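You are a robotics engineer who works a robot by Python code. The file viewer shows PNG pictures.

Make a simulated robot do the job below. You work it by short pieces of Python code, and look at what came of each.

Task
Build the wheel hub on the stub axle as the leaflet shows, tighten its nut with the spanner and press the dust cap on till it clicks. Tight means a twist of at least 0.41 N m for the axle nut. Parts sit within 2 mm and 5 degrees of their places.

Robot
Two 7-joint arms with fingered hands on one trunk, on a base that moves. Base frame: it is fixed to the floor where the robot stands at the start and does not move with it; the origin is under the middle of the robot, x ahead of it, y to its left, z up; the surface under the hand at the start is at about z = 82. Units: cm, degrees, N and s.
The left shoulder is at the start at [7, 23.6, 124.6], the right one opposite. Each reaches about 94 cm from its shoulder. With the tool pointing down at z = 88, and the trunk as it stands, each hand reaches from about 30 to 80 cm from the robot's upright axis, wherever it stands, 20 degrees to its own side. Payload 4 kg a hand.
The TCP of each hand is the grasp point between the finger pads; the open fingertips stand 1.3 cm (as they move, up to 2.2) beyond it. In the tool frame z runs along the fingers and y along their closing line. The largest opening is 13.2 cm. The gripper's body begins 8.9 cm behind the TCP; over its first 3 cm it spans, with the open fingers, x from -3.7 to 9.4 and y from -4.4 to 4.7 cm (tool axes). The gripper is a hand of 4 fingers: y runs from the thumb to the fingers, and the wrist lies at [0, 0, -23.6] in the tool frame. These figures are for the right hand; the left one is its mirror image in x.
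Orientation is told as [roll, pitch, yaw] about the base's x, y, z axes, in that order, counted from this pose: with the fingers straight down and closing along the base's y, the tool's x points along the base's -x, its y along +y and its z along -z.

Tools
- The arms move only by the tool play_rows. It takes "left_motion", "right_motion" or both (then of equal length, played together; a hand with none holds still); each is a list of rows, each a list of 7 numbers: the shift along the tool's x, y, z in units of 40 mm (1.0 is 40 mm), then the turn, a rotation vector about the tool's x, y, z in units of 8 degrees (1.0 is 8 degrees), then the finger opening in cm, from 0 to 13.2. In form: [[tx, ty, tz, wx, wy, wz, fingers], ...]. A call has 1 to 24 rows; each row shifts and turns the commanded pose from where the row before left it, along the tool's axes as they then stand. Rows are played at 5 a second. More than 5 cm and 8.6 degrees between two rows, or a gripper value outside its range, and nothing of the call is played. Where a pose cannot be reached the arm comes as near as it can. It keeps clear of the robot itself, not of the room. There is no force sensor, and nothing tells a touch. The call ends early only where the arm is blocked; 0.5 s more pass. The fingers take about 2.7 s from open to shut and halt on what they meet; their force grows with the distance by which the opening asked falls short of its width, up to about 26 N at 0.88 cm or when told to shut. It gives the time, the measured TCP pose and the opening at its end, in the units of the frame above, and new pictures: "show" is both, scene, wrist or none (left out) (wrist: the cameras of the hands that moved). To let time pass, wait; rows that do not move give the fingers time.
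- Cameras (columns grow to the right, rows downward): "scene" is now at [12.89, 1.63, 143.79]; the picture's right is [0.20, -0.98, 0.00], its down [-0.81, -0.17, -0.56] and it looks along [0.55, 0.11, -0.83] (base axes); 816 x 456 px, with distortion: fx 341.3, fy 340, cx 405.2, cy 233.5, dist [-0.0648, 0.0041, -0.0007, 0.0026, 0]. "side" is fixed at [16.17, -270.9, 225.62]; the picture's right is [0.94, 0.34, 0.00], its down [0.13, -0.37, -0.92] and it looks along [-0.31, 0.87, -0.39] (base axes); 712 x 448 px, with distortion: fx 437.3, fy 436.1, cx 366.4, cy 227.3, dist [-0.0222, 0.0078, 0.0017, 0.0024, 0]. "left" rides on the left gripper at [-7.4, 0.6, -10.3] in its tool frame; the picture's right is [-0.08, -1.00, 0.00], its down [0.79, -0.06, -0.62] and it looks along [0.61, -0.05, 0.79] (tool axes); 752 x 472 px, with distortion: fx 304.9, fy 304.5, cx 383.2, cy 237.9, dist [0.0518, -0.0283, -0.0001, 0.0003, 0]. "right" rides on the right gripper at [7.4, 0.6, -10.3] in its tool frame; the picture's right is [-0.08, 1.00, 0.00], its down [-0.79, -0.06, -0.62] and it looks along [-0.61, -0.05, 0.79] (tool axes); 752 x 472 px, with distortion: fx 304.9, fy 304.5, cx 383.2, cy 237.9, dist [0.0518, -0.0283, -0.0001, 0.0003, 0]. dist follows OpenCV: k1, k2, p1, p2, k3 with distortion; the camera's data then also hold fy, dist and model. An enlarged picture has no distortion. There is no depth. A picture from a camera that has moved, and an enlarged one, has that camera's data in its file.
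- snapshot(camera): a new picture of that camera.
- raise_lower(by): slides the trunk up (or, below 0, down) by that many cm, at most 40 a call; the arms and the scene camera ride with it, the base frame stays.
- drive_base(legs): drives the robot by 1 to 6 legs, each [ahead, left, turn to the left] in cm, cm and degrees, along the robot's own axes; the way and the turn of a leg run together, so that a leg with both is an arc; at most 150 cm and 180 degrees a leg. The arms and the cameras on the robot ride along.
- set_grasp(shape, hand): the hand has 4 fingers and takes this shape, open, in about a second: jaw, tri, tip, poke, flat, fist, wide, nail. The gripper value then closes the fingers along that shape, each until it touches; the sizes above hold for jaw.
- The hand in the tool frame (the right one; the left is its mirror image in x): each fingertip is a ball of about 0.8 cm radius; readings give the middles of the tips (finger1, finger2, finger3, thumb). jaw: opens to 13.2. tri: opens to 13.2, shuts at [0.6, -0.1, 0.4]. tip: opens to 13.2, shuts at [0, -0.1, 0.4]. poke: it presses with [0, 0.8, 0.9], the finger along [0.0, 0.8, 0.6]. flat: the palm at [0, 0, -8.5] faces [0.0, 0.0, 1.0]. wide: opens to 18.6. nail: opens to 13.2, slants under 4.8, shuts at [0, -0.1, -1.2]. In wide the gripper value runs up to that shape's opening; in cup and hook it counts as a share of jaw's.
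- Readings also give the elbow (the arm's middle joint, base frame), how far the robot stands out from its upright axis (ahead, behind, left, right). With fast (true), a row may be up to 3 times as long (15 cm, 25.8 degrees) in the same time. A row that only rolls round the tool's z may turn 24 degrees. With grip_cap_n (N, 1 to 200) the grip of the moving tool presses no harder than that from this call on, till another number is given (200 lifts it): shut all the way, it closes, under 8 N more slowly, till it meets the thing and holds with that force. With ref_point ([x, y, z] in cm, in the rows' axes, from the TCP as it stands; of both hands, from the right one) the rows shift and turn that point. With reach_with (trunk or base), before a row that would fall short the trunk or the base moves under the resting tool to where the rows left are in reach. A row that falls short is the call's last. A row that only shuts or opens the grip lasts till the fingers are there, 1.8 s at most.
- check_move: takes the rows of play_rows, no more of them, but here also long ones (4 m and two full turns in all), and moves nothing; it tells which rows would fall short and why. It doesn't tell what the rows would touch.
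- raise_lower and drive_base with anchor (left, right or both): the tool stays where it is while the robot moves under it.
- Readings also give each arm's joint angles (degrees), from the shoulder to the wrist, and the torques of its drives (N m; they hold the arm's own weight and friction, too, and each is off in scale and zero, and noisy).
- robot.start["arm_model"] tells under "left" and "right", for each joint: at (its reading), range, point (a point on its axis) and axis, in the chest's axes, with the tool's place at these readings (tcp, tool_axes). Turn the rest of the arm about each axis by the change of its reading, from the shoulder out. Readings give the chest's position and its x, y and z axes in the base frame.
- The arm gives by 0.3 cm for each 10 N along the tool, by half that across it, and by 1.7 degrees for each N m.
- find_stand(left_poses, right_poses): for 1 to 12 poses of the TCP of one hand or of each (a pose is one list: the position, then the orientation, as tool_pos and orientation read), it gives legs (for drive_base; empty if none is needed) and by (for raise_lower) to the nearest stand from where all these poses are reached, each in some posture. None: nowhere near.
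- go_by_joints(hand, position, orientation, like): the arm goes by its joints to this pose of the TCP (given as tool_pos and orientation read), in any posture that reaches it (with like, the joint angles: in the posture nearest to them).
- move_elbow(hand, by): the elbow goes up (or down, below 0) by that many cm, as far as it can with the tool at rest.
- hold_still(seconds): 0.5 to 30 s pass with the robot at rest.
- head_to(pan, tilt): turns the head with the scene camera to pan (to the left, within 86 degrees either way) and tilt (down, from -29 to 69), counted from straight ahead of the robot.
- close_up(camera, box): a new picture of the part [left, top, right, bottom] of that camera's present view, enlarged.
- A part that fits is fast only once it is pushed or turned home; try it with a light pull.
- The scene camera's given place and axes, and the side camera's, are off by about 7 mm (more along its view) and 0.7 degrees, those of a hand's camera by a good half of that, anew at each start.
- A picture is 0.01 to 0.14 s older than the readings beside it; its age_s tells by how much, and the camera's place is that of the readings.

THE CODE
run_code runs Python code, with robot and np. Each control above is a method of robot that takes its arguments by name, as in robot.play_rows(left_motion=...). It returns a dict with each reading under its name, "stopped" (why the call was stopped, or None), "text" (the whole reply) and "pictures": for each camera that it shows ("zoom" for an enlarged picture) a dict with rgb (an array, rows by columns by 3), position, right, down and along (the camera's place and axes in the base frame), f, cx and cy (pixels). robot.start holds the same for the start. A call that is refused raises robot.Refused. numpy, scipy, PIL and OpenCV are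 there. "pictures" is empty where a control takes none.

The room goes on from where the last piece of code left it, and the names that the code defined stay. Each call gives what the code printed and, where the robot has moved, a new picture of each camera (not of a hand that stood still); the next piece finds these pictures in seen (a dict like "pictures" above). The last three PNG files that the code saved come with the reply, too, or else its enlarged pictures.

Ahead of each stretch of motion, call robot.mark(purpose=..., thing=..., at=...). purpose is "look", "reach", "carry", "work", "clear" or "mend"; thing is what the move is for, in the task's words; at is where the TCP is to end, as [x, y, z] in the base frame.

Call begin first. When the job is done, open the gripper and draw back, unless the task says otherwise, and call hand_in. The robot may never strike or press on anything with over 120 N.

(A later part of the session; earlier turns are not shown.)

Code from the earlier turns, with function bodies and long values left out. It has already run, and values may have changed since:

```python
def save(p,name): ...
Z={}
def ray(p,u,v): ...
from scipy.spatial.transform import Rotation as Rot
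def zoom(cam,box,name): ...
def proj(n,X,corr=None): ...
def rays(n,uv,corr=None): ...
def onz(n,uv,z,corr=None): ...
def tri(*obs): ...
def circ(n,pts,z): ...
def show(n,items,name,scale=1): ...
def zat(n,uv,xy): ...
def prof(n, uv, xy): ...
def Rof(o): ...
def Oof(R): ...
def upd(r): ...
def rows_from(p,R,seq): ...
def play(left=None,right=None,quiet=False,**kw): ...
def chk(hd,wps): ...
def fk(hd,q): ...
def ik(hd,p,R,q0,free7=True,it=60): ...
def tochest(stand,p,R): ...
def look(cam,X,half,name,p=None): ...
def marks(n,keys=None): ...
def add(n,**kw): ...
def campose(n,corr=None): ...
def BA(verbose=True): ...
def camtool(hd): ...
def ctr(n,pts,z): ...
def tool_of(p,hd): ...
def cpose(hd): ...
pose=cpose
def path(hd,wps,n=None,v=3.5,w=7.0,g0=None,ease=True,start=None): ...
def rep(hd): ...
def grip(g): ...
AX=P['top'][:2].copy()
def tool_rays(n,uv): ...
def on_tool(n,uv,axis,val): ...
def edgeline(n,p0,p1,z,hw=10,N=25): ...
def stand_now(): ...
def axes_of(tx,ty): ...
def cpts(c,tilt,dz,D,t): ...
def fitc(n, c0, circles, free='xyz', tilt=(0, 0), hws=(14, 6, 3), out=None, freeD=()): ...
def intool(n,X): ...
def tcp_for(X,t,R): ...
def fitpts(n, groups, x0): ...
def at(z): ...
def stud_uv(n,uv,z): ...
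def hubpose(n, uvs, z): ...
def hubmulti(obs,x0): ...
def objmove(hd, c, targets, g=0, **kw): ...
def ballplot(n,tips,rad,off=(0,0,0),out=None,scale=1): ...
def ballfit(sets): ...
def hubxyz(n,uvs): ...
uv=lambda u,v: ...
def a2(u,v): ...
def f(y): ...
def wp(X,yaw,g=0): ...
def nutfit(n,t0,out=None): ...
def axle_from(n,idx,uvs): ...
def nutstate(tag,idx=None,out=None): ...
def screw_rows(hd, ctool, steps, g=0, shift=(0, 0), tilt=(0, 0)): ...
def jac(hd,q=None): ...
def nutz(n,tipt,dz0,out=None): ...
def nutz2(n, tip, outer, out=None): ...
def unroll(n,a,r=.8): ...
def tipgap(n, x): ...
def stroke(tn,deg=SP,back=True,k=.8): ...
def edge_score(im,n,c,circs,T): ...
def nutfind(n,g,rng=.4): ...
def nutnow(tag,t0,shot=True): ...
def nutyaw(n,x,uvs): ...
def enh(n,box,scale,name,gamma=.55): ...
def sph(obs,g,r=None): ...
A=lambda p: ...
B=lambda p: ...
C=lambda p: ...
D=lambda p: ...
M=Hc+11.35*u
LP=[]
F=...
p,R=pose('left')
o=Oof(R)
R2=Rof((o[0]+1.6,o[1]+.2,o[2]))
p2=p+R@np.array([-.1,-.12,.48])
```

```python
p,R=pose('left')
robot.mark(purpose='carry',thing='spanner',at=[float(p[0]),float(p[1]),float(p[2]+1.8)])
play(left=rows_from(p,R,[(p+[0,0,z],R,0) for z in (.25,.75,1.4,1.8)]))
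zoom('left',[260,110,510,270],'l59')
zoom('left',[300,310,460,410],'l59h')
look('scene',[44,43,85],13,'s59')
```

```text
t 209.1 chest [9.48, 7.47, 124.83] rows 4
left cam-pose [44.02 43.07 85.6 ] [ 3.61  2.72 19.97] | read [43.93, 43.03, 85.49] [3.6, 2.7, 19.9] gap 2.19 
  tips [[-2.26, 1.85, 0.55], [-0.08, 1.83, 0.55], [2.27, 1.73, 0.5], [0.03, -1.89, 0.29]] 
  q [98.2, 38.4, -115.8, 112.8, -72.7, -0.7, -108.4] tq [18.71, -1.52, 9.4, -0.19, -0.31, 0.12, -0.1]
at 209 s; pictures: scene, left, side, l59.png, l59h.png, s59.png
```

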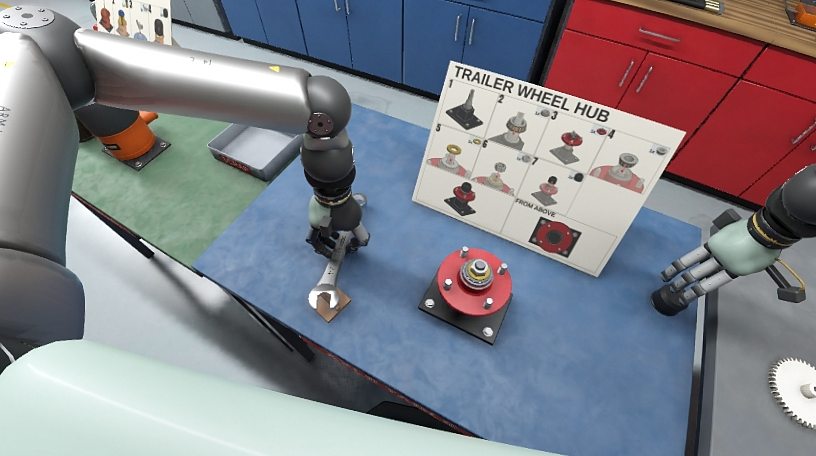

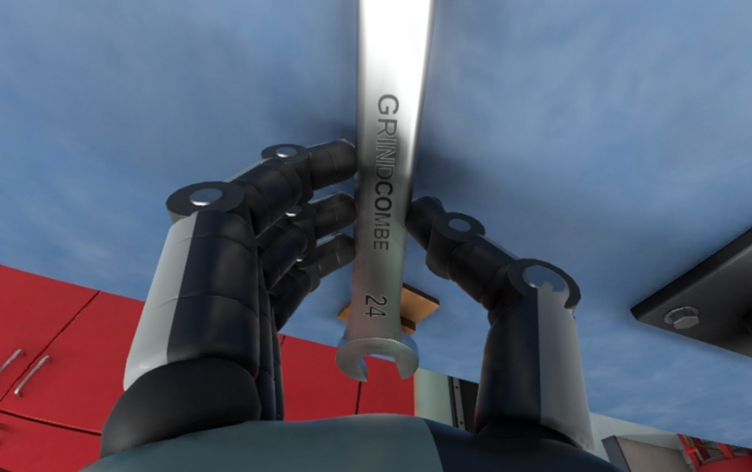

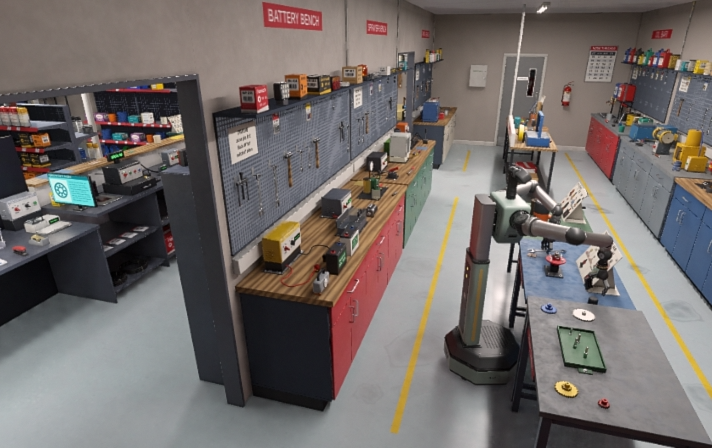

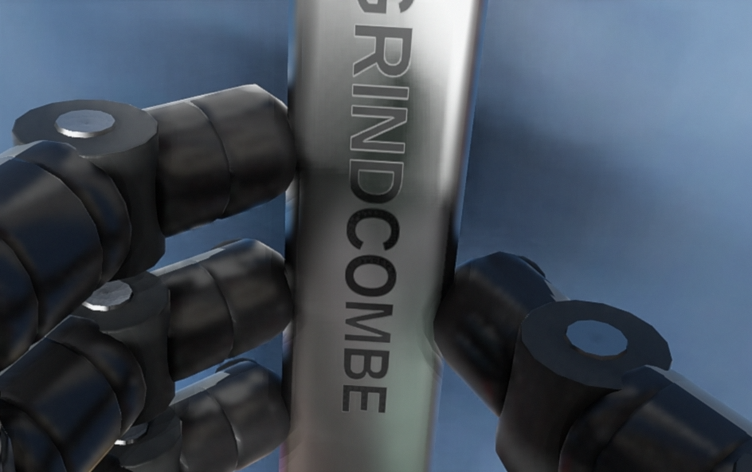

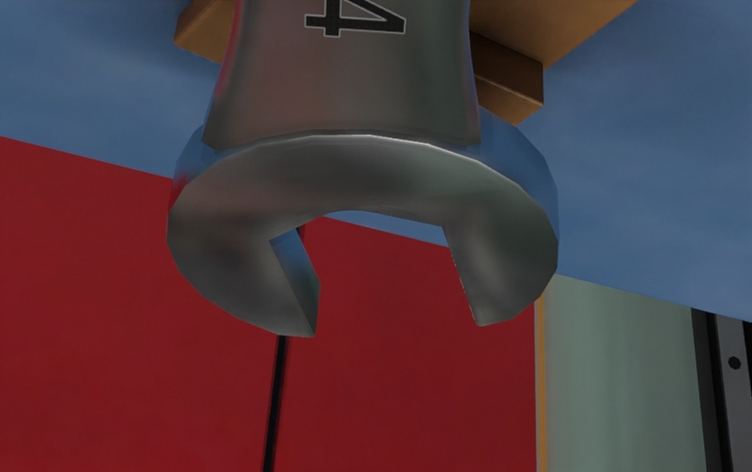

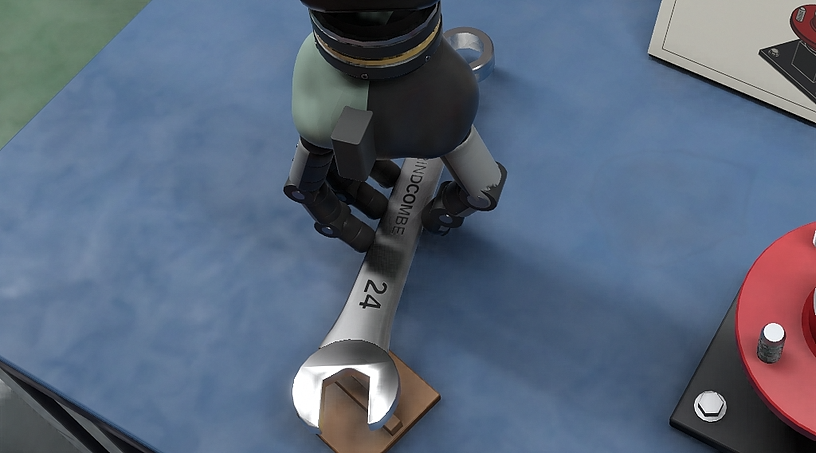

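```python
look('scene',[33.7,38.6,85.8],3.2,'s59h')
look('scene',[48.28,16.84,96.3],2.6,'n59')
zoom('left',[325,335,430,390],'l59j')
```

```text
at 209 s; pictures: s59h.png, n59.png, l59j.png
```

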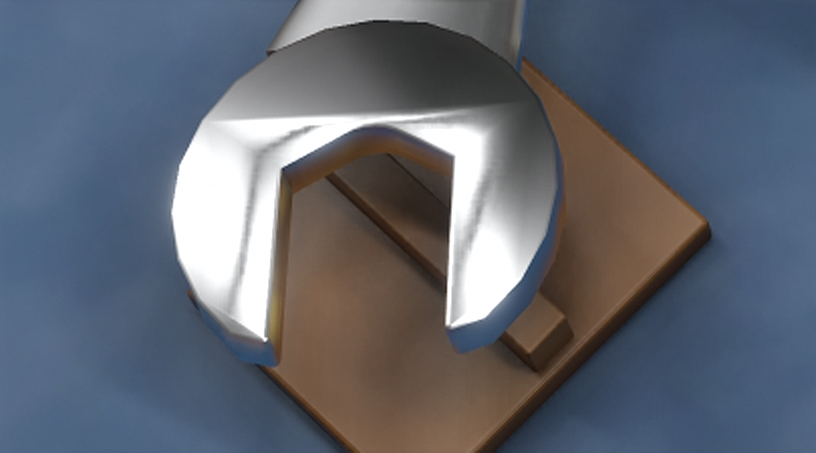

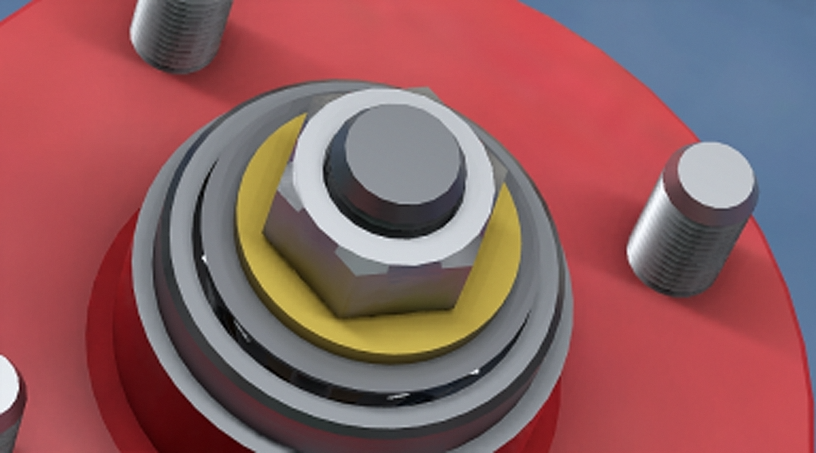

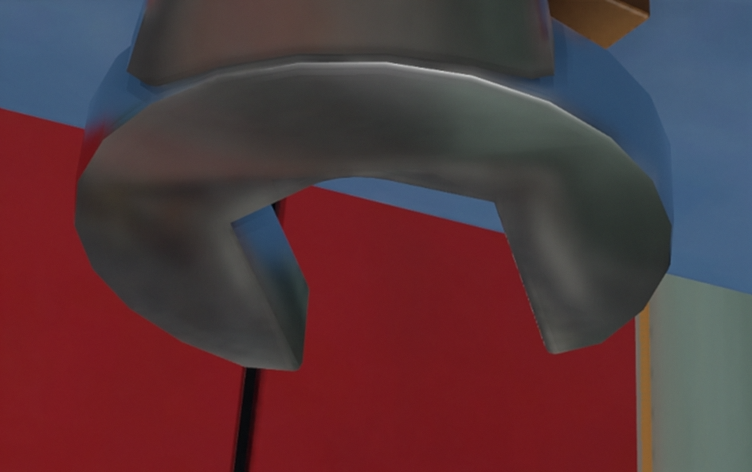

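```python
JP=[]
for a,b in [((300,371),(266,341)),((231,223),(281,169)),((494,202),(454,155)),((551,353),(447,328))]:
    X=tri(('l59j',*a),('s59h',*b));JP.append(X[0]);print(X,intool('l59j',X[0]))
JP=np.array(JP)
print('widths',np.linalg.norm(JP[1]-JP[2]),np.linalg.norm(JP[0]-JP[3]),'len',np.linalg.norm(JP[0]-JP[1]),np.linalg.norm(JP[3]-JP[2]))
look('scene',[44.2,43,85.2],4.5,'s59m')
enh('l59',(120,40,640,472),2,'a.png');enh('s59m',(130,0,580,330),2.5,'b.png')
Q=onz('n59',[(338,318),(455,306),(263,234)],95.28)-np.r_[AX,0];print(np.degrees(np.arctan2(Q[:,1],Q[:,0]))%60,np.hypot(Q[:,0],Q[:,1]))
```

```text
(array([31.18, 38.25, 86.1 ]), [0.02, 0.02]) [13.728 -0.156  0.141]
(array([33.31, 39.82, 85.96]), [0.03, 0.03]) [11.186  0.59   0.207]
(array([34.83, 37.88, 85.91]), [0.02, 0.02]) [10.418 -1.749  0.073]
(array([32.71, 36.25, 86.03]), [0.02, 0.02]) [12.971 -2.556  0.024]
widths 2.4650557803019346 2.519087136245986 len 2.64979244470204 2.6768825151657287
[ 7.50446145 12.42276206  5.26081747] [1.30467953 1.34121522 1.32169131]
at 209 s; pictures: s59m.png, a.png, b.png
```

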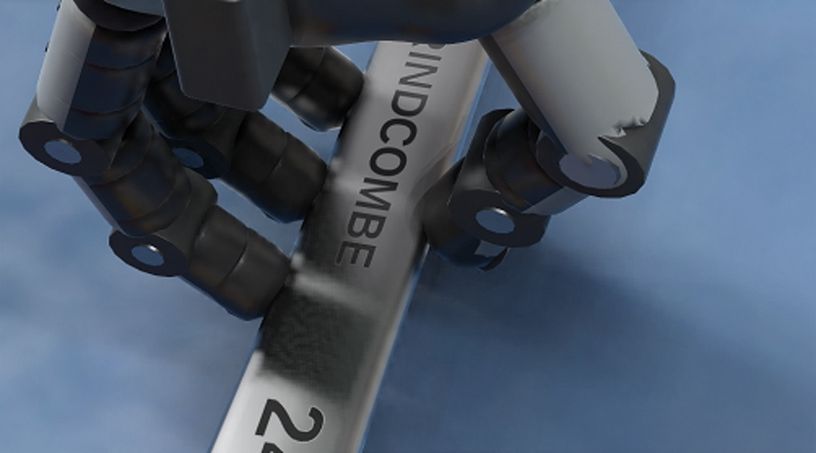

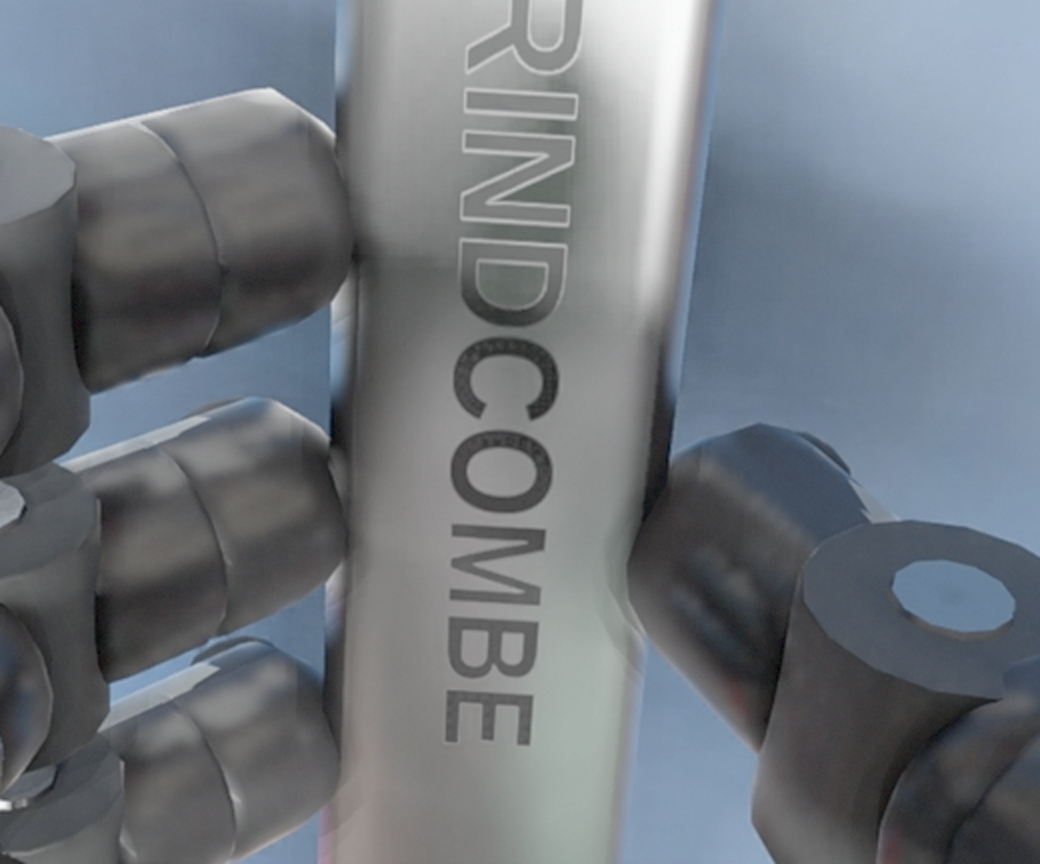

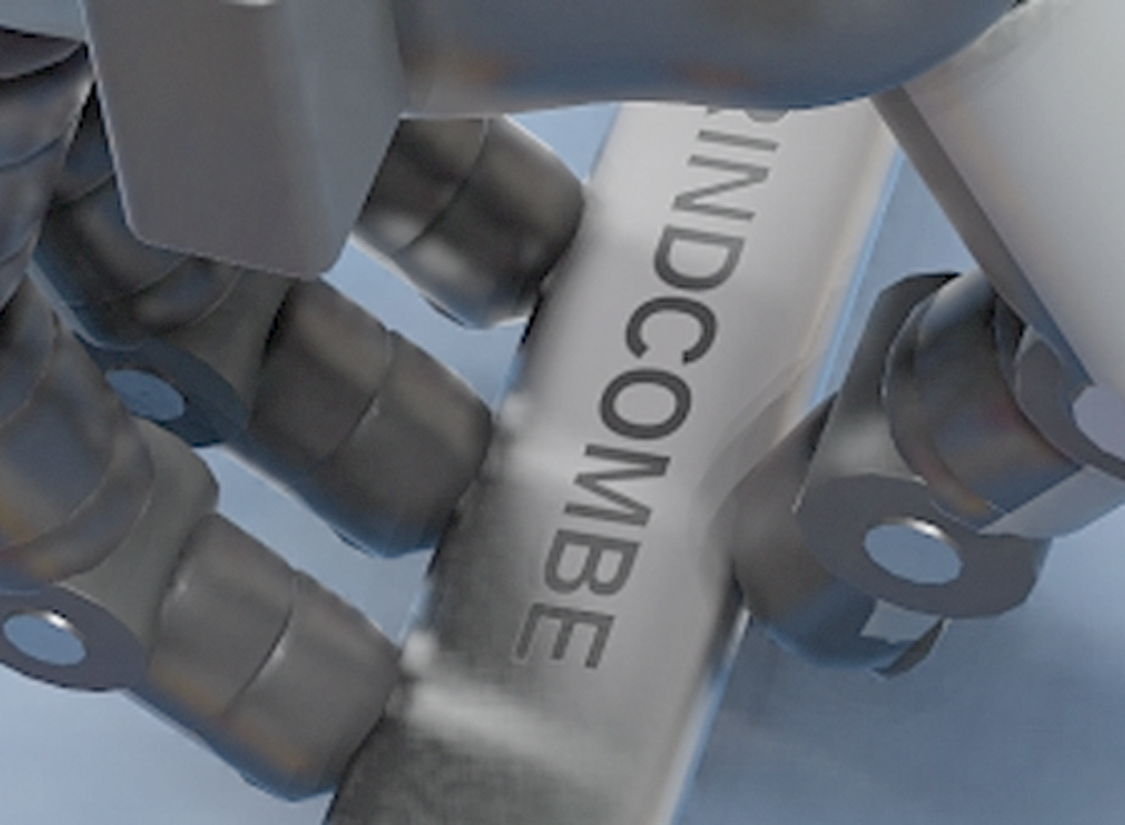

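```python
JT=np.array([intool('l59j',X) for X in JP])
nrm=np.array([-0.006,0.052,-1.0]);nrm/=np.linalg.norm(nrm)   # plate's up normal in tool axes
eu=np.array([np.cos(np.radians(-17.3)),np.sin(np.radians(-17.3)),0]);eu-=nrm*(eu@nrm);eu/=np.linalg.norm(eu)
SO=(JT[1]+JT[2])/2+0.72*eu
SF=np.stack([-eu,np.cross(nrm,-eu),nrm],1)
print(SO,((JT-SO)@SF).round(2))
def sp_pose(c,a,off=0,lat=0):
    W=Rot.from_euler('z',a,degrees=True).as_matrix();R=W@SF.T
    return np.array(c,float)+off*W[:,0]+lat*W[:,1]-R@SO,R
NC=np.array([48.35,16.95,96.35])
q,Rq=sp_pose(NC+[0,0,.25],127.6,3.8);oq=Oof(Rq);print(q,oq)
p,R=pose('left');o=Oof(R)
robot.mark(purpose='carry',thing='spanner',at=[float(v) for v in q])
W_=[((43.9,42.3,90.0),(3.4,2,32),0),((43.0,38.5,96.3),(3.2,.8,68),0),(q+[-.6,1.6,.5],oq-[0,0,8],0),(q,oq,0)]
rows=path('left',W_,start=(p,R),v=2.2,w=5.5)
r=robot.check_move(left_motion=rows);print(r['text'],len(rows))
```

```text
[11.48949045 -0.79286643  0.12478   ] [[-1.95  1.27  0.  ]
 [ 0.7   1.23 -0.01]
 [ 0.74 -1.23  0.01]
 [-1.94 -1.25  0.  ]]
[41.30552943 30.46133107 96.83462478] [  2.97669947  -0.34330673 110.32008513]
every row is in reach
left fingertips at the last pose, as now bent (base frame): [[38.6, 31.9, 96.5], [39.4, 29.8, 96.4], [40.2, 27.6, 96.4], [42.9, 31.0, 96.5]] 19
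at 209 s; pictures: scene, side
```

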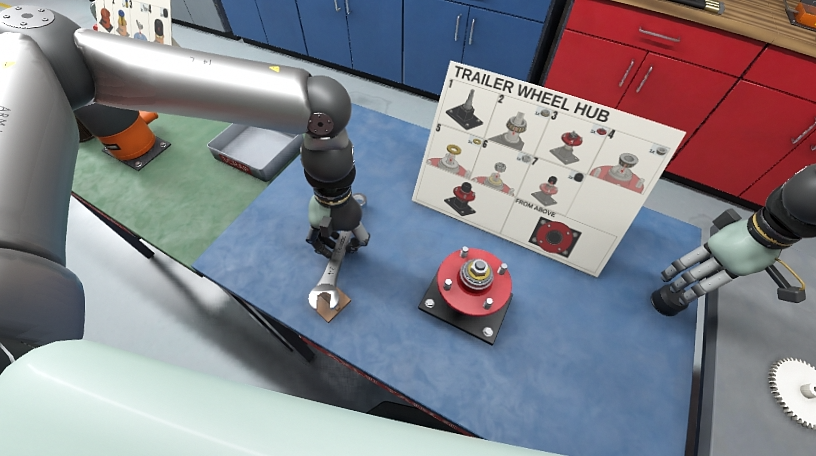

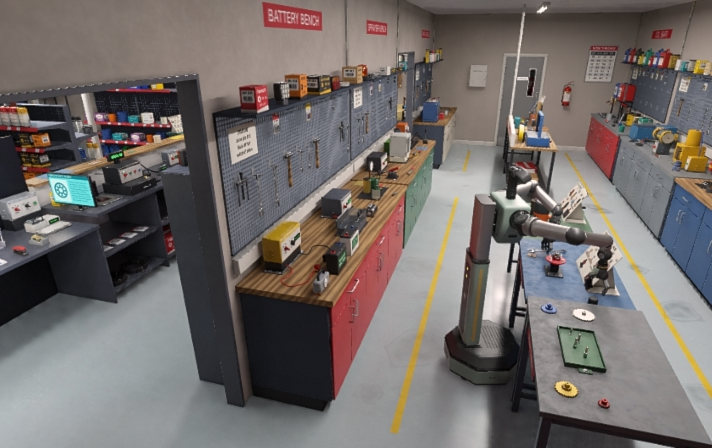

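```python
def trace(p,R,rows,pt):
    out=[]
    for r in rows:
        p=p+R@(np.array(r[:3])*4);R=R@Rot.from_rotvec(np.radians(np.array(r[3:6])*8)).as_matrix();out.append(p+R@pt)
    return np.array(out)
T=trace(p,R,rows,SO);d=np.hypot(*(T[:,:2]-AX).T);print(np.c_[d,T[:,2]].round(1).tolist())
assert all((d>10)|(T[:,2]>96))
play(left=rows)
zoom('left',[310,325,450,415],'l60')
look('scene',[47.3,18.3,96.4],3.6,'s60')
```

```text
[[25.6, 87.0], [24.3, 88.9], [23.0, 90.4], [21.7, 91.6], [20.3, 92.8], [19.0, 93.8], [17.6, 94.7], [16.3, 95.5], [15.0, 96.0], [13.7, 96.3], [12.4, 96.5], [11.2, 96.7], [10.0, 96.9], [8.9, 97.0], [7.7, 97.1], [6.6, 97.1], [5.3, 97.0], [4.3, 96.7], [3.8, 96.6]]
t 213.6 chest [9.43, 7.37, 124.53] rows 19
left cam-pose [41.34 30.45 96.83] [  3.1   -0.26 110.19] | read [41.13, 30.38, 96.98] [3.2, -0.4, 110.0] gap 2.18 
  tips [[-2.26, 1.85, 0.55], [-0.08, 1.83, 0.55], [2.27, 1.73, 0.5], [0.03, -1.89, 0.29]] 
  q [115.1, 27.5, -110.7, 128.6, -69.5, 15.0, 8.4] tq [17.18, -0.28, 9.17, -2.06, 0.1, 0.11, -0.06]
at 214 s; pictures: scene, left, side, l60.png, s60.png
```

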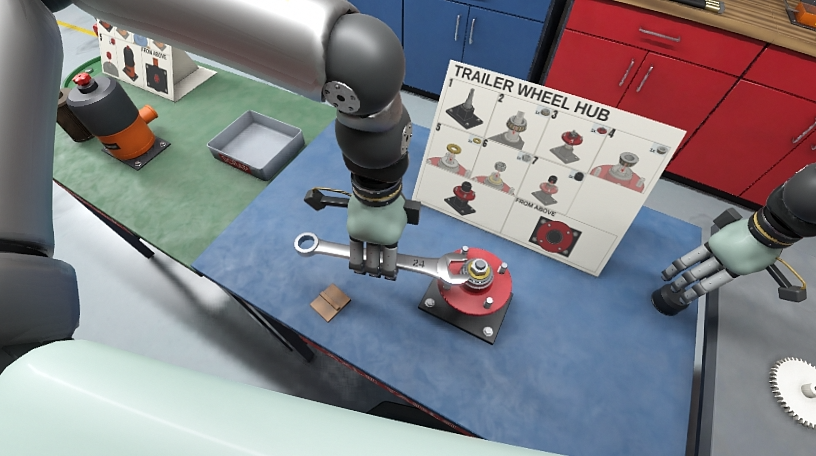

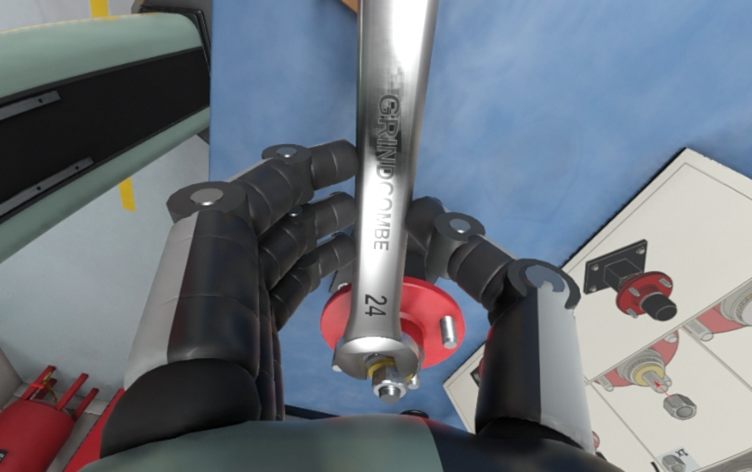

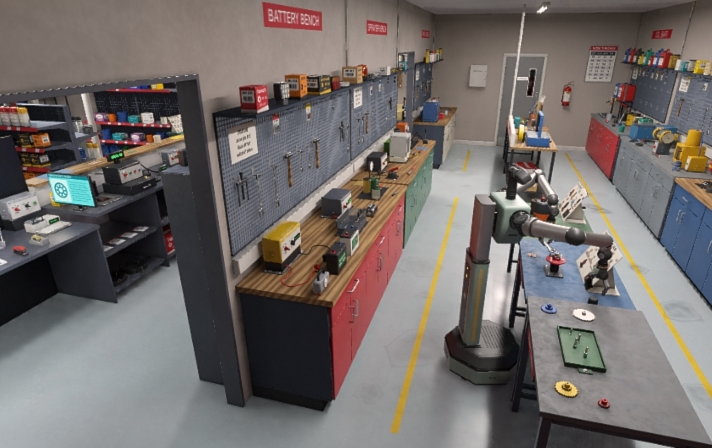

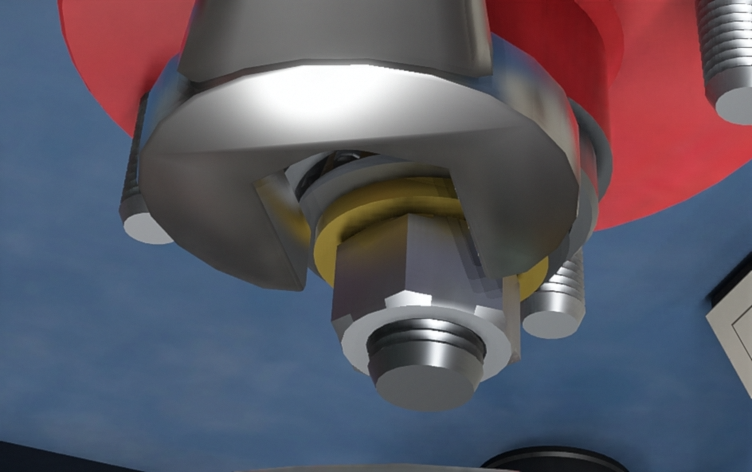

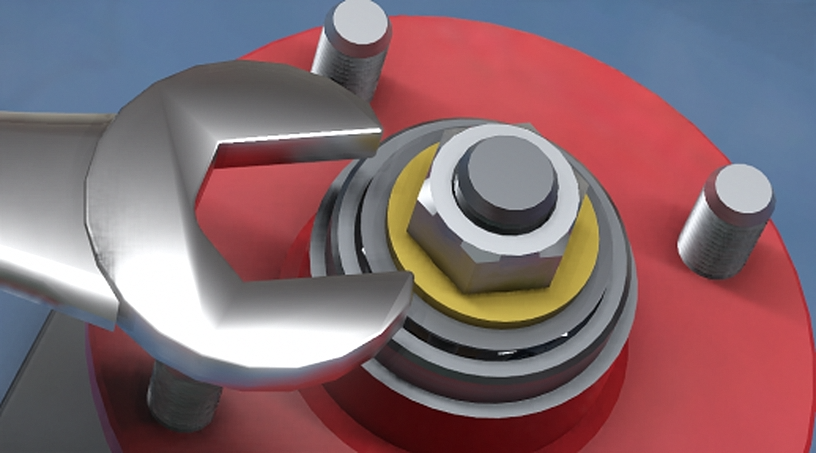

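```python
def jawframe(J):
    J=np.array(J);e=((J[0]-J[1])+(J[3]-J[2]))/2;e/=np.linalg.norm(e);l=((J[1]-J[2])+(J[0]-J[3]))/2;l-=e*(l@e);l/=np.linalg.norm(l)
    O=(J[1]+J[2])/2+.72*e;print('jaw origin',O.round(3),'dir',round(np.degrees(np.arctan2(-e[1],-e[0])),2),'pitch',round(np.degrees(np.arcsin(e[2])),2),'roll',round(np.degrees(np.arcsin(l[2])),2));return O,e,l
J=[]
for a,b in [((305,290),(412,273)),((254,183),(243,281)),((449,168),(218,142)),((491,279),(381,130))]:
    X=tri(('l60',*a),('s60',*b));J.append(X[0]);print(X,intool('l60',X[0]))
O,e,l=jawframe(J)
xs=fitc('s60',np.array([48.28,16.84,97.1]),[(0,1.333)],'xy',hws=(10,5,2),out='a.png')
g=onz('l60',(425,387),97.1);xl=fitc('l60',g,[(0,1.333)],'xy',hws=(8,4,2),out='b.png')
TIP=tri(('l60',*proj('l60',xl[:3])),('s60',*proj('s60',xs[:3])));print('tip',TIP)
d=TIP[0]-O;print('along',d@e,'lat(+ = finger side)',d@l,'nut top above plate top',TIP[0][2]-.535-O[2])
# nut corners
for a,b in [((407,213),(409,230)),((336,244),(469,293)),((406,292),(421,190))]:
    X=tri(('l60',*a),('s60',*b));v=X[0]-TIP[0];print(X,np.degrees(np.arctan2(v[1],v[0])).round(1),np.hypot(*v[:2]).round(2))
a=edgeline('s60',(474,293),(545,288),95.3,hw=4);m=np.polyfit(a[:,0],a[:,1],1);print('nut flat dir',np.degrees(np.arctan(m[0]))+180)
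for p0,p1 in [((250,280),(400,273)),((228,141),(372,130))]:
    a=edgeline('s60',p0,p1,96.6,hw=4);m=np.polyfit(a[:,0],a[:,1],1);print('jaw flat dir',np.degrees(np.arctan(m[0]))+180)
```

```text
(array([46.28, 17.43, 96.4 ]), [0.0, 0.0]) [13.929 -0.162  0.36 ]
(array([44.7 , 19.6 , 96.44]), [0.02, 0.02]) [11.347  0.573  0.371]
(array([46.68, 21.09, 96.44]), [0.02, 0.02]) [10.632 -1.797  0.246]
(array([48.3 , 18.98, 96.43]), [0.0, 0.0]) [13.172 -2.588  0.202]
jaw origin [46.121 19.768 96.433] dir 126.78 pitch -0.54 roll -0.34
s60 c [48.323 16.846 97.1  ] tilt [0. 0.] D [1.333] med 0.05 N 89
l60 c [48.244 17.107 97.1  ] tilt [0. 0.] D [1.333] med 0.03 N 85
tip (array([48.38, 16.85, 96.98]), [0.02, 0.02])
along 3.6846675458592646 lat(+ = finger side) -0.06502845380918733 nut top above plate top 0.011736224559939501
(array([47.55, 17.91, 95.2 ]), [0.04, 0.04]) 128.1 1.35
(array([47.04, 16.6 , 95.18]), [0.05, 0.05]) -169.4 1.36
(array([47.61, 17.95, 96.37]), [0.08, 0.08]) 125.0 1.34
nut flat dir 127.64146167840178
jaw flat dir 126.85058529757148
jaw flat dir 127.52670787614966
at 214 s; pictures: a.png, b.png
```

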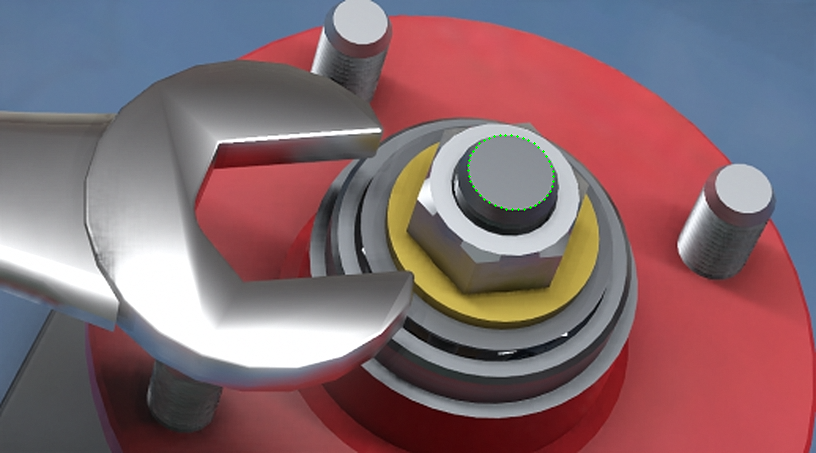

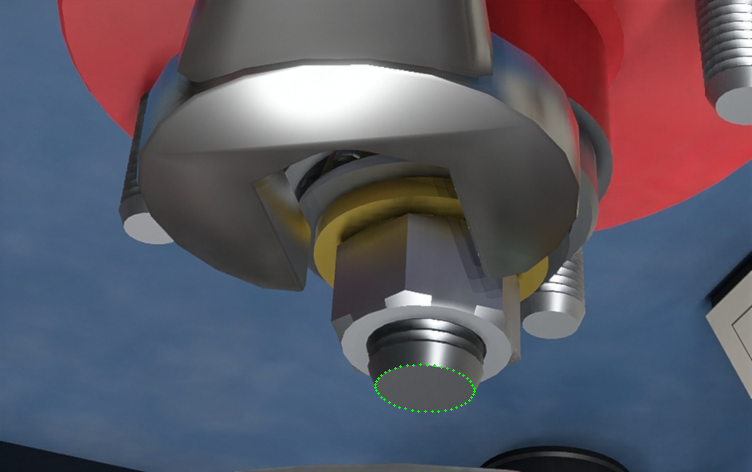

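```python
p,R=tool_of(Z['l60'],'left')
NA=127.9;un=np.array([np.cos(np.radians(NA)),np.sin(np.radians(NA)),0])
Ot=np.r_[TIP[0][:2],O[2]-.27]+2.9*un;Q=Rot.from_euler('z',.8,degrees=True).as_matrix()
q=Ot+Q@(p-O)
robot.mark(purpose='work',thing='spanner onto the nut',at=[float(v) for v in q])
play(left=rows_from(p,R,[(p+(q-p)*.6,Q@R,0),(q,Q@R,0)]))
zoom('left',[310,325,450,415],'l61')
look('scene',[47.3,18.3,96.4],3.6,'s61')
```

```text
t 214.4 chest [9.45, 7.35, 124.53] rows 2
left cam-pose [41.54 29.93 96.56] [  2.77  -0.4  111.15] | read [41.46, 29.84, 96.68] [2.8, -0.7, 111.0] gap 2.18 
  tips [[-2.26, 1.85, 0.55], [-0.08, 1.83, 0.55], [2.27, 1.73, 0.5], [0.03, -1.89, 0.29]] 
  q [114.6, 26.3, -110.4, 128.3, -69.4, 14.3, 10.3] tq [16.2, -0.36, 9.04, -2.0, 0.14, 0.02, 0.0]
at 214 s; pictures: scene, left, side, l61.png, s61.png
```

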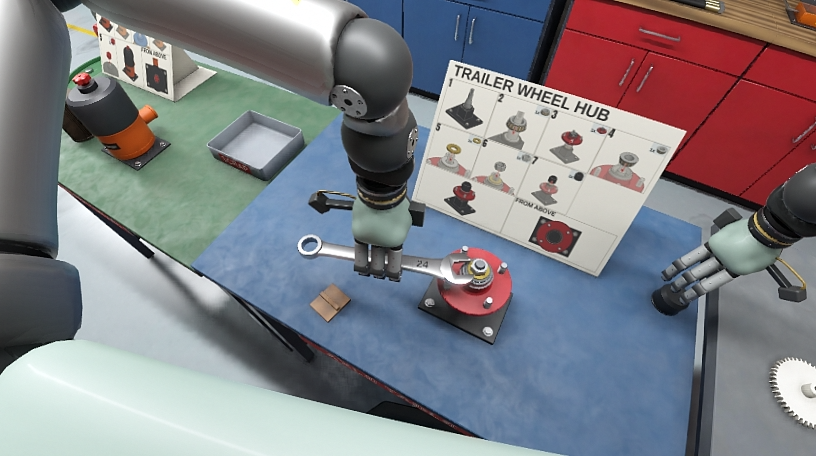

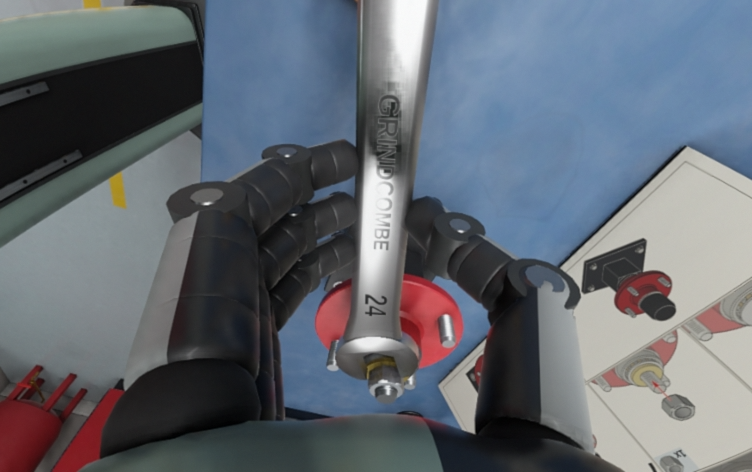

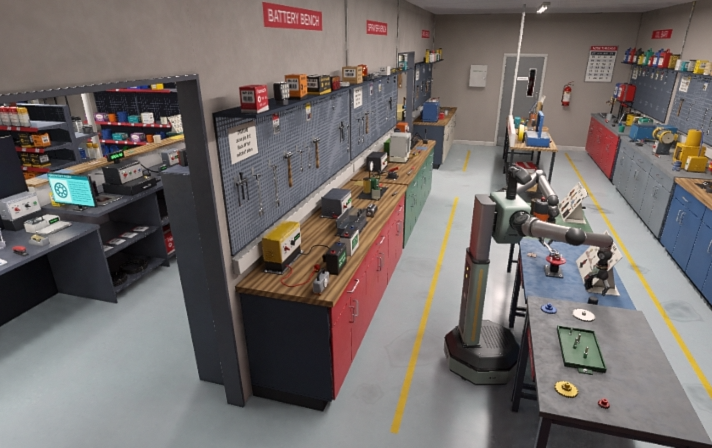

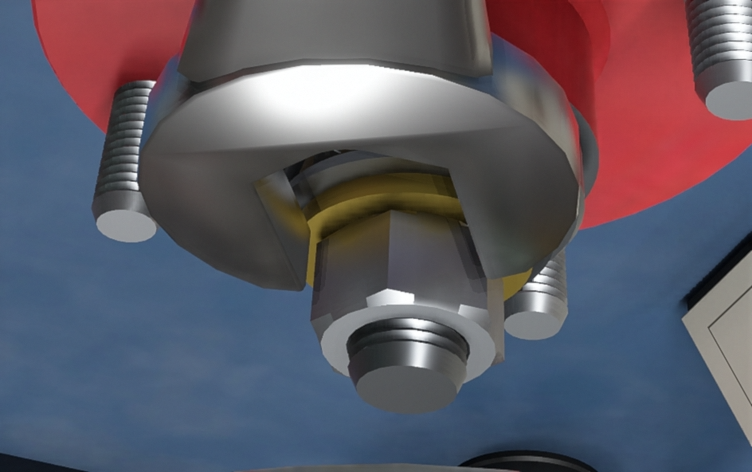

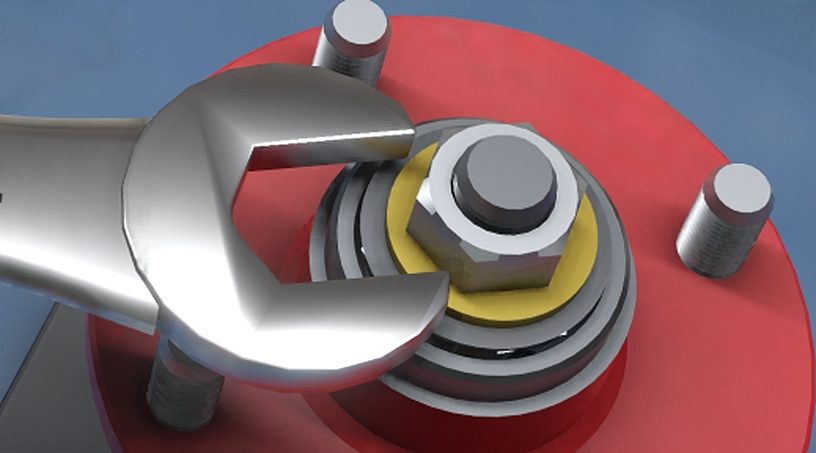

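```python
LJ=[(305,290),(254,183),(449,168),(491,279)]
def meas(ln,sn,sj,lg):
    J=[]
    for a,b in zip(LJ,sj):
        if b is None: J.append(None);continue
        X=tri((ln,*a),(sn,*b));J.append(X[0]);print(X)
    O,e,l=jawframe(J)
    xs=fitc(sn,np.array([48.32,16.84,97.1]),[(0,1.333)],'xy',hws=(10,5,2))
    xl=fitc(ln,onz(ln,lg,97.1),[(0,1.333)],'xy',hws=(8,4,2))
    T=tri((ln,*proj(ln,xl[:3])),(sn,*proj(sn,xs[:3])));print('tip',T)
    d=T[0]-O;print('along %.3f lat(+ finger side) %.3f nut top above plate top %.3f'%(d@e,d@l,T[0][2]-.535-O[2]))
    mid=(J[0]+J[3])/2;un=np.array([np.cos(np.radians(NA)),np.sin(np.radians(NA)),0]);vn=np.array([-un[1],un[0],0])
    print('tips in nut frame',[(round((j-T[0])@un,3),round((j-T[0])@vn,3)) for j in J])
    return O,e,l,T[0]
O,e,l,T=meas('l61','s61',[(448,272),(280,283),(253,146),(414,130)],(407,390))
for p0,p1 in [((290,282),(436,273)),((263,145),(405,131))]:
    a=edgeline('s61',p0,p1,96.3,hw=4);m=np.polyfit(a[:,0],a[:,1],1);print('jaw flat dir',np.degrees(np.arctan(m[0]))+180)
```

```text
(array([46.73, 16.97, 96.1 ]), [0.02, 0.02])
(array([45.1 , 19.12, 96.15]), [0.03, 0.03])
(array([47.07, 20.63, 96.14]), [0.03, 0.03])
(array([48.73, 18.56, 96.14]), [0.03, 0.03])
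jaw origin [46.528 19.307 96.138] dir 127.94 pitch -0.54 roll -0.34
s61 c [48.325 16.858 97.1  ] tilt [0. 0.] D [1.333] med 0.06 N 90
l61 c [48.206 17.112 97.1  ] tilt [0. 0.] D [1.333] med 0.01 N 86
tip (array([48.35, 16.86, 96.99]), [0.03, 0.03])
along 3.042 lat(+ finger side) 0.062 nut top above plate top 0.317
tips in nut frame [(np.float64(1.082), np.float64(1.211)), (np.float64(3.78), np.float64(1.176)), (np.float64(3.761), np.float64(-1.306)), (np.float64(1.108), np.float64(-1.344))]
jaw flat dir 127.60971301731347
jaw flat dir 127.74397039763988
at 214 s; pictures: none, as the robot has not moved
```

```python
un=np.array([np.cos(np.radians(127.7)),np.sin(np.radians(127.7)),0]);vn=np.array([-un[1],un[0],0])
p,R=tool_of(Z['l61'],'left')
play(left=rows_from(p,R,[(p+.065*vn-.2*un,R,0),(p+.065*vn-.45*un,R,0),(p+.065*vn-.68*un,R,0)]))
zoom('left',[310,325,450,415],'l62')
look('scene',[47.3,18.3,96.4],3.6,'s62')
```

```text
t 215.4 chest [9.45, 7.35, 124.53] rows 3
left cam-pose [42.1  29.32 96.54] [  2.65  -0.51 111.15] | read [41.82, 29.12, 96.69] [2.8, -0.7, 111.0] gap 2.12 
  tips [[-2.26, 1.85, 0.55], [-0.08, 1.83, 0.55], [2.27, 1.73, 0.5], [0.03, -1.89, 0.29]] 
  q [114.3, 25.0, -110.0, 127.2, -69.4, 14.5, 10.7] tq [16.8, -0.24, 8.92, -2.14, 0.11, -0.01, -0.04]
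at 215 s; pictures: scene, left, side, l62.png, s62.png
```

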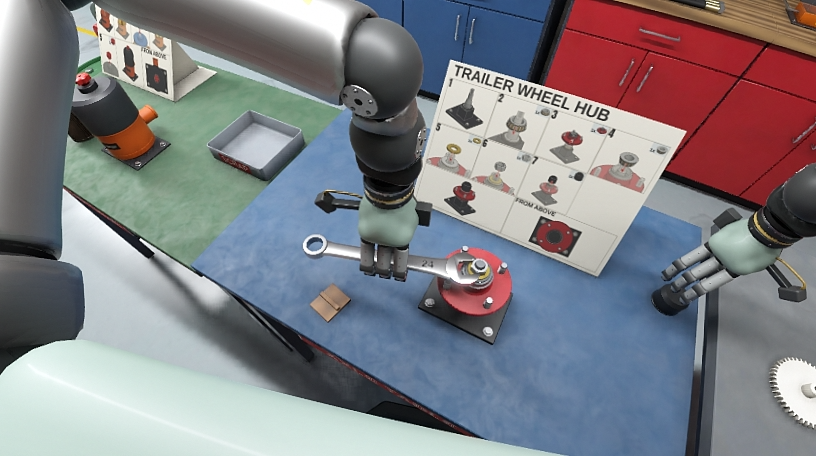

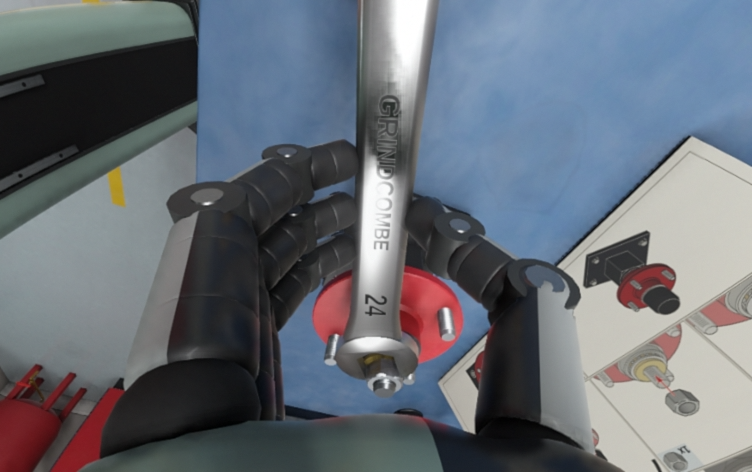

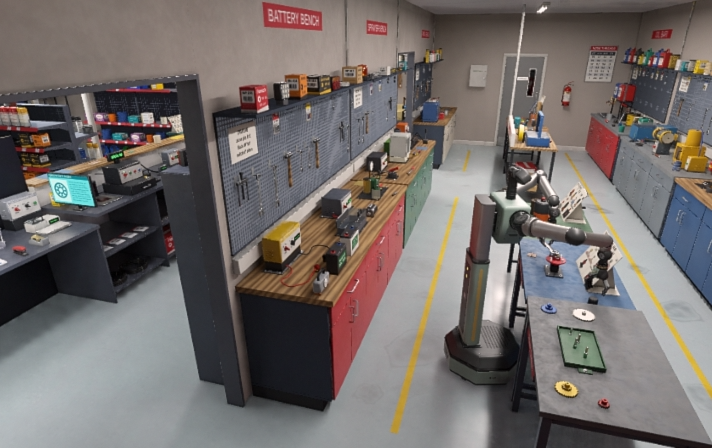

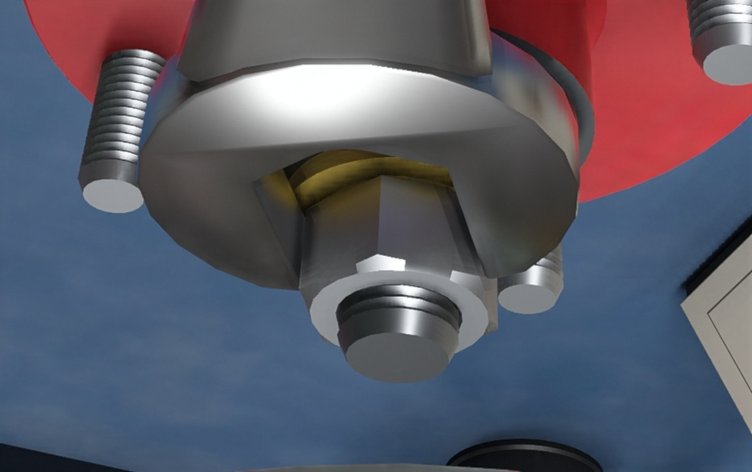

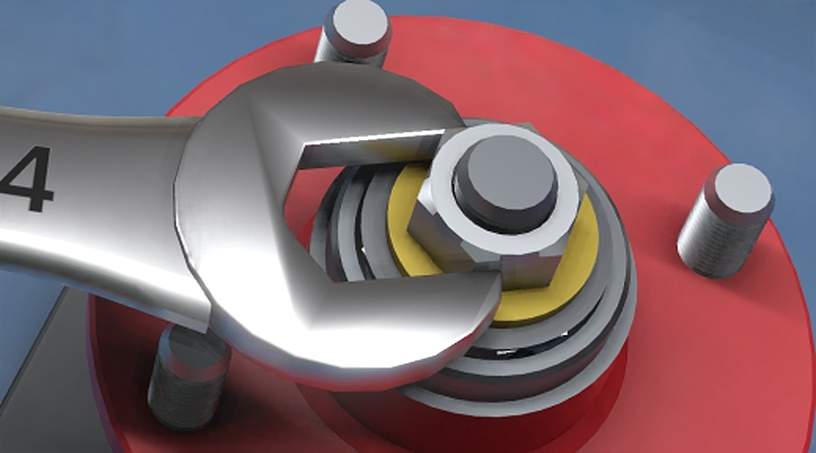

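```python
p,R=tool_of(Z['l62'],'left')
robot.mark(purpose='work',thing='spanner onto the nut',at=[float(v) for v in p-2.1*un])
play(left=rows_from(p,R,[(p-a*un,R,0) for a in (.4,1.0,1.55,1.9,2.08)]))
zoom('left',[310,315,450,405],'l63')
look('scene',[48.3,17.3,96.4],3.6,'s63')
```

```text
t 216.7 chest [9.46, 7.34, 124.53] rows 5
left cam-pose [43.11 27.65 96.6 ] [  2.81  -0.44 111.12] | read [43.01, 27.56, 96.67] [2.8, -0.7, 111.1] gap 2.12 
  tips [[-2.26, 1.85, 0.55], [-0.08, 1.83, 0.55], [2.27, 1.73, 0.5], [0.03, -1.89, 0.29]] 
  q [113.5, 21.7, -109.2, 124.3, -69.4, 15.0, 11.4] tq [17.12, 0.49, 10.02, -2.0, 0.28, 0.02, 0.0]
at 217 s; pictures: scene, left, side, l63.png, s63.png
```

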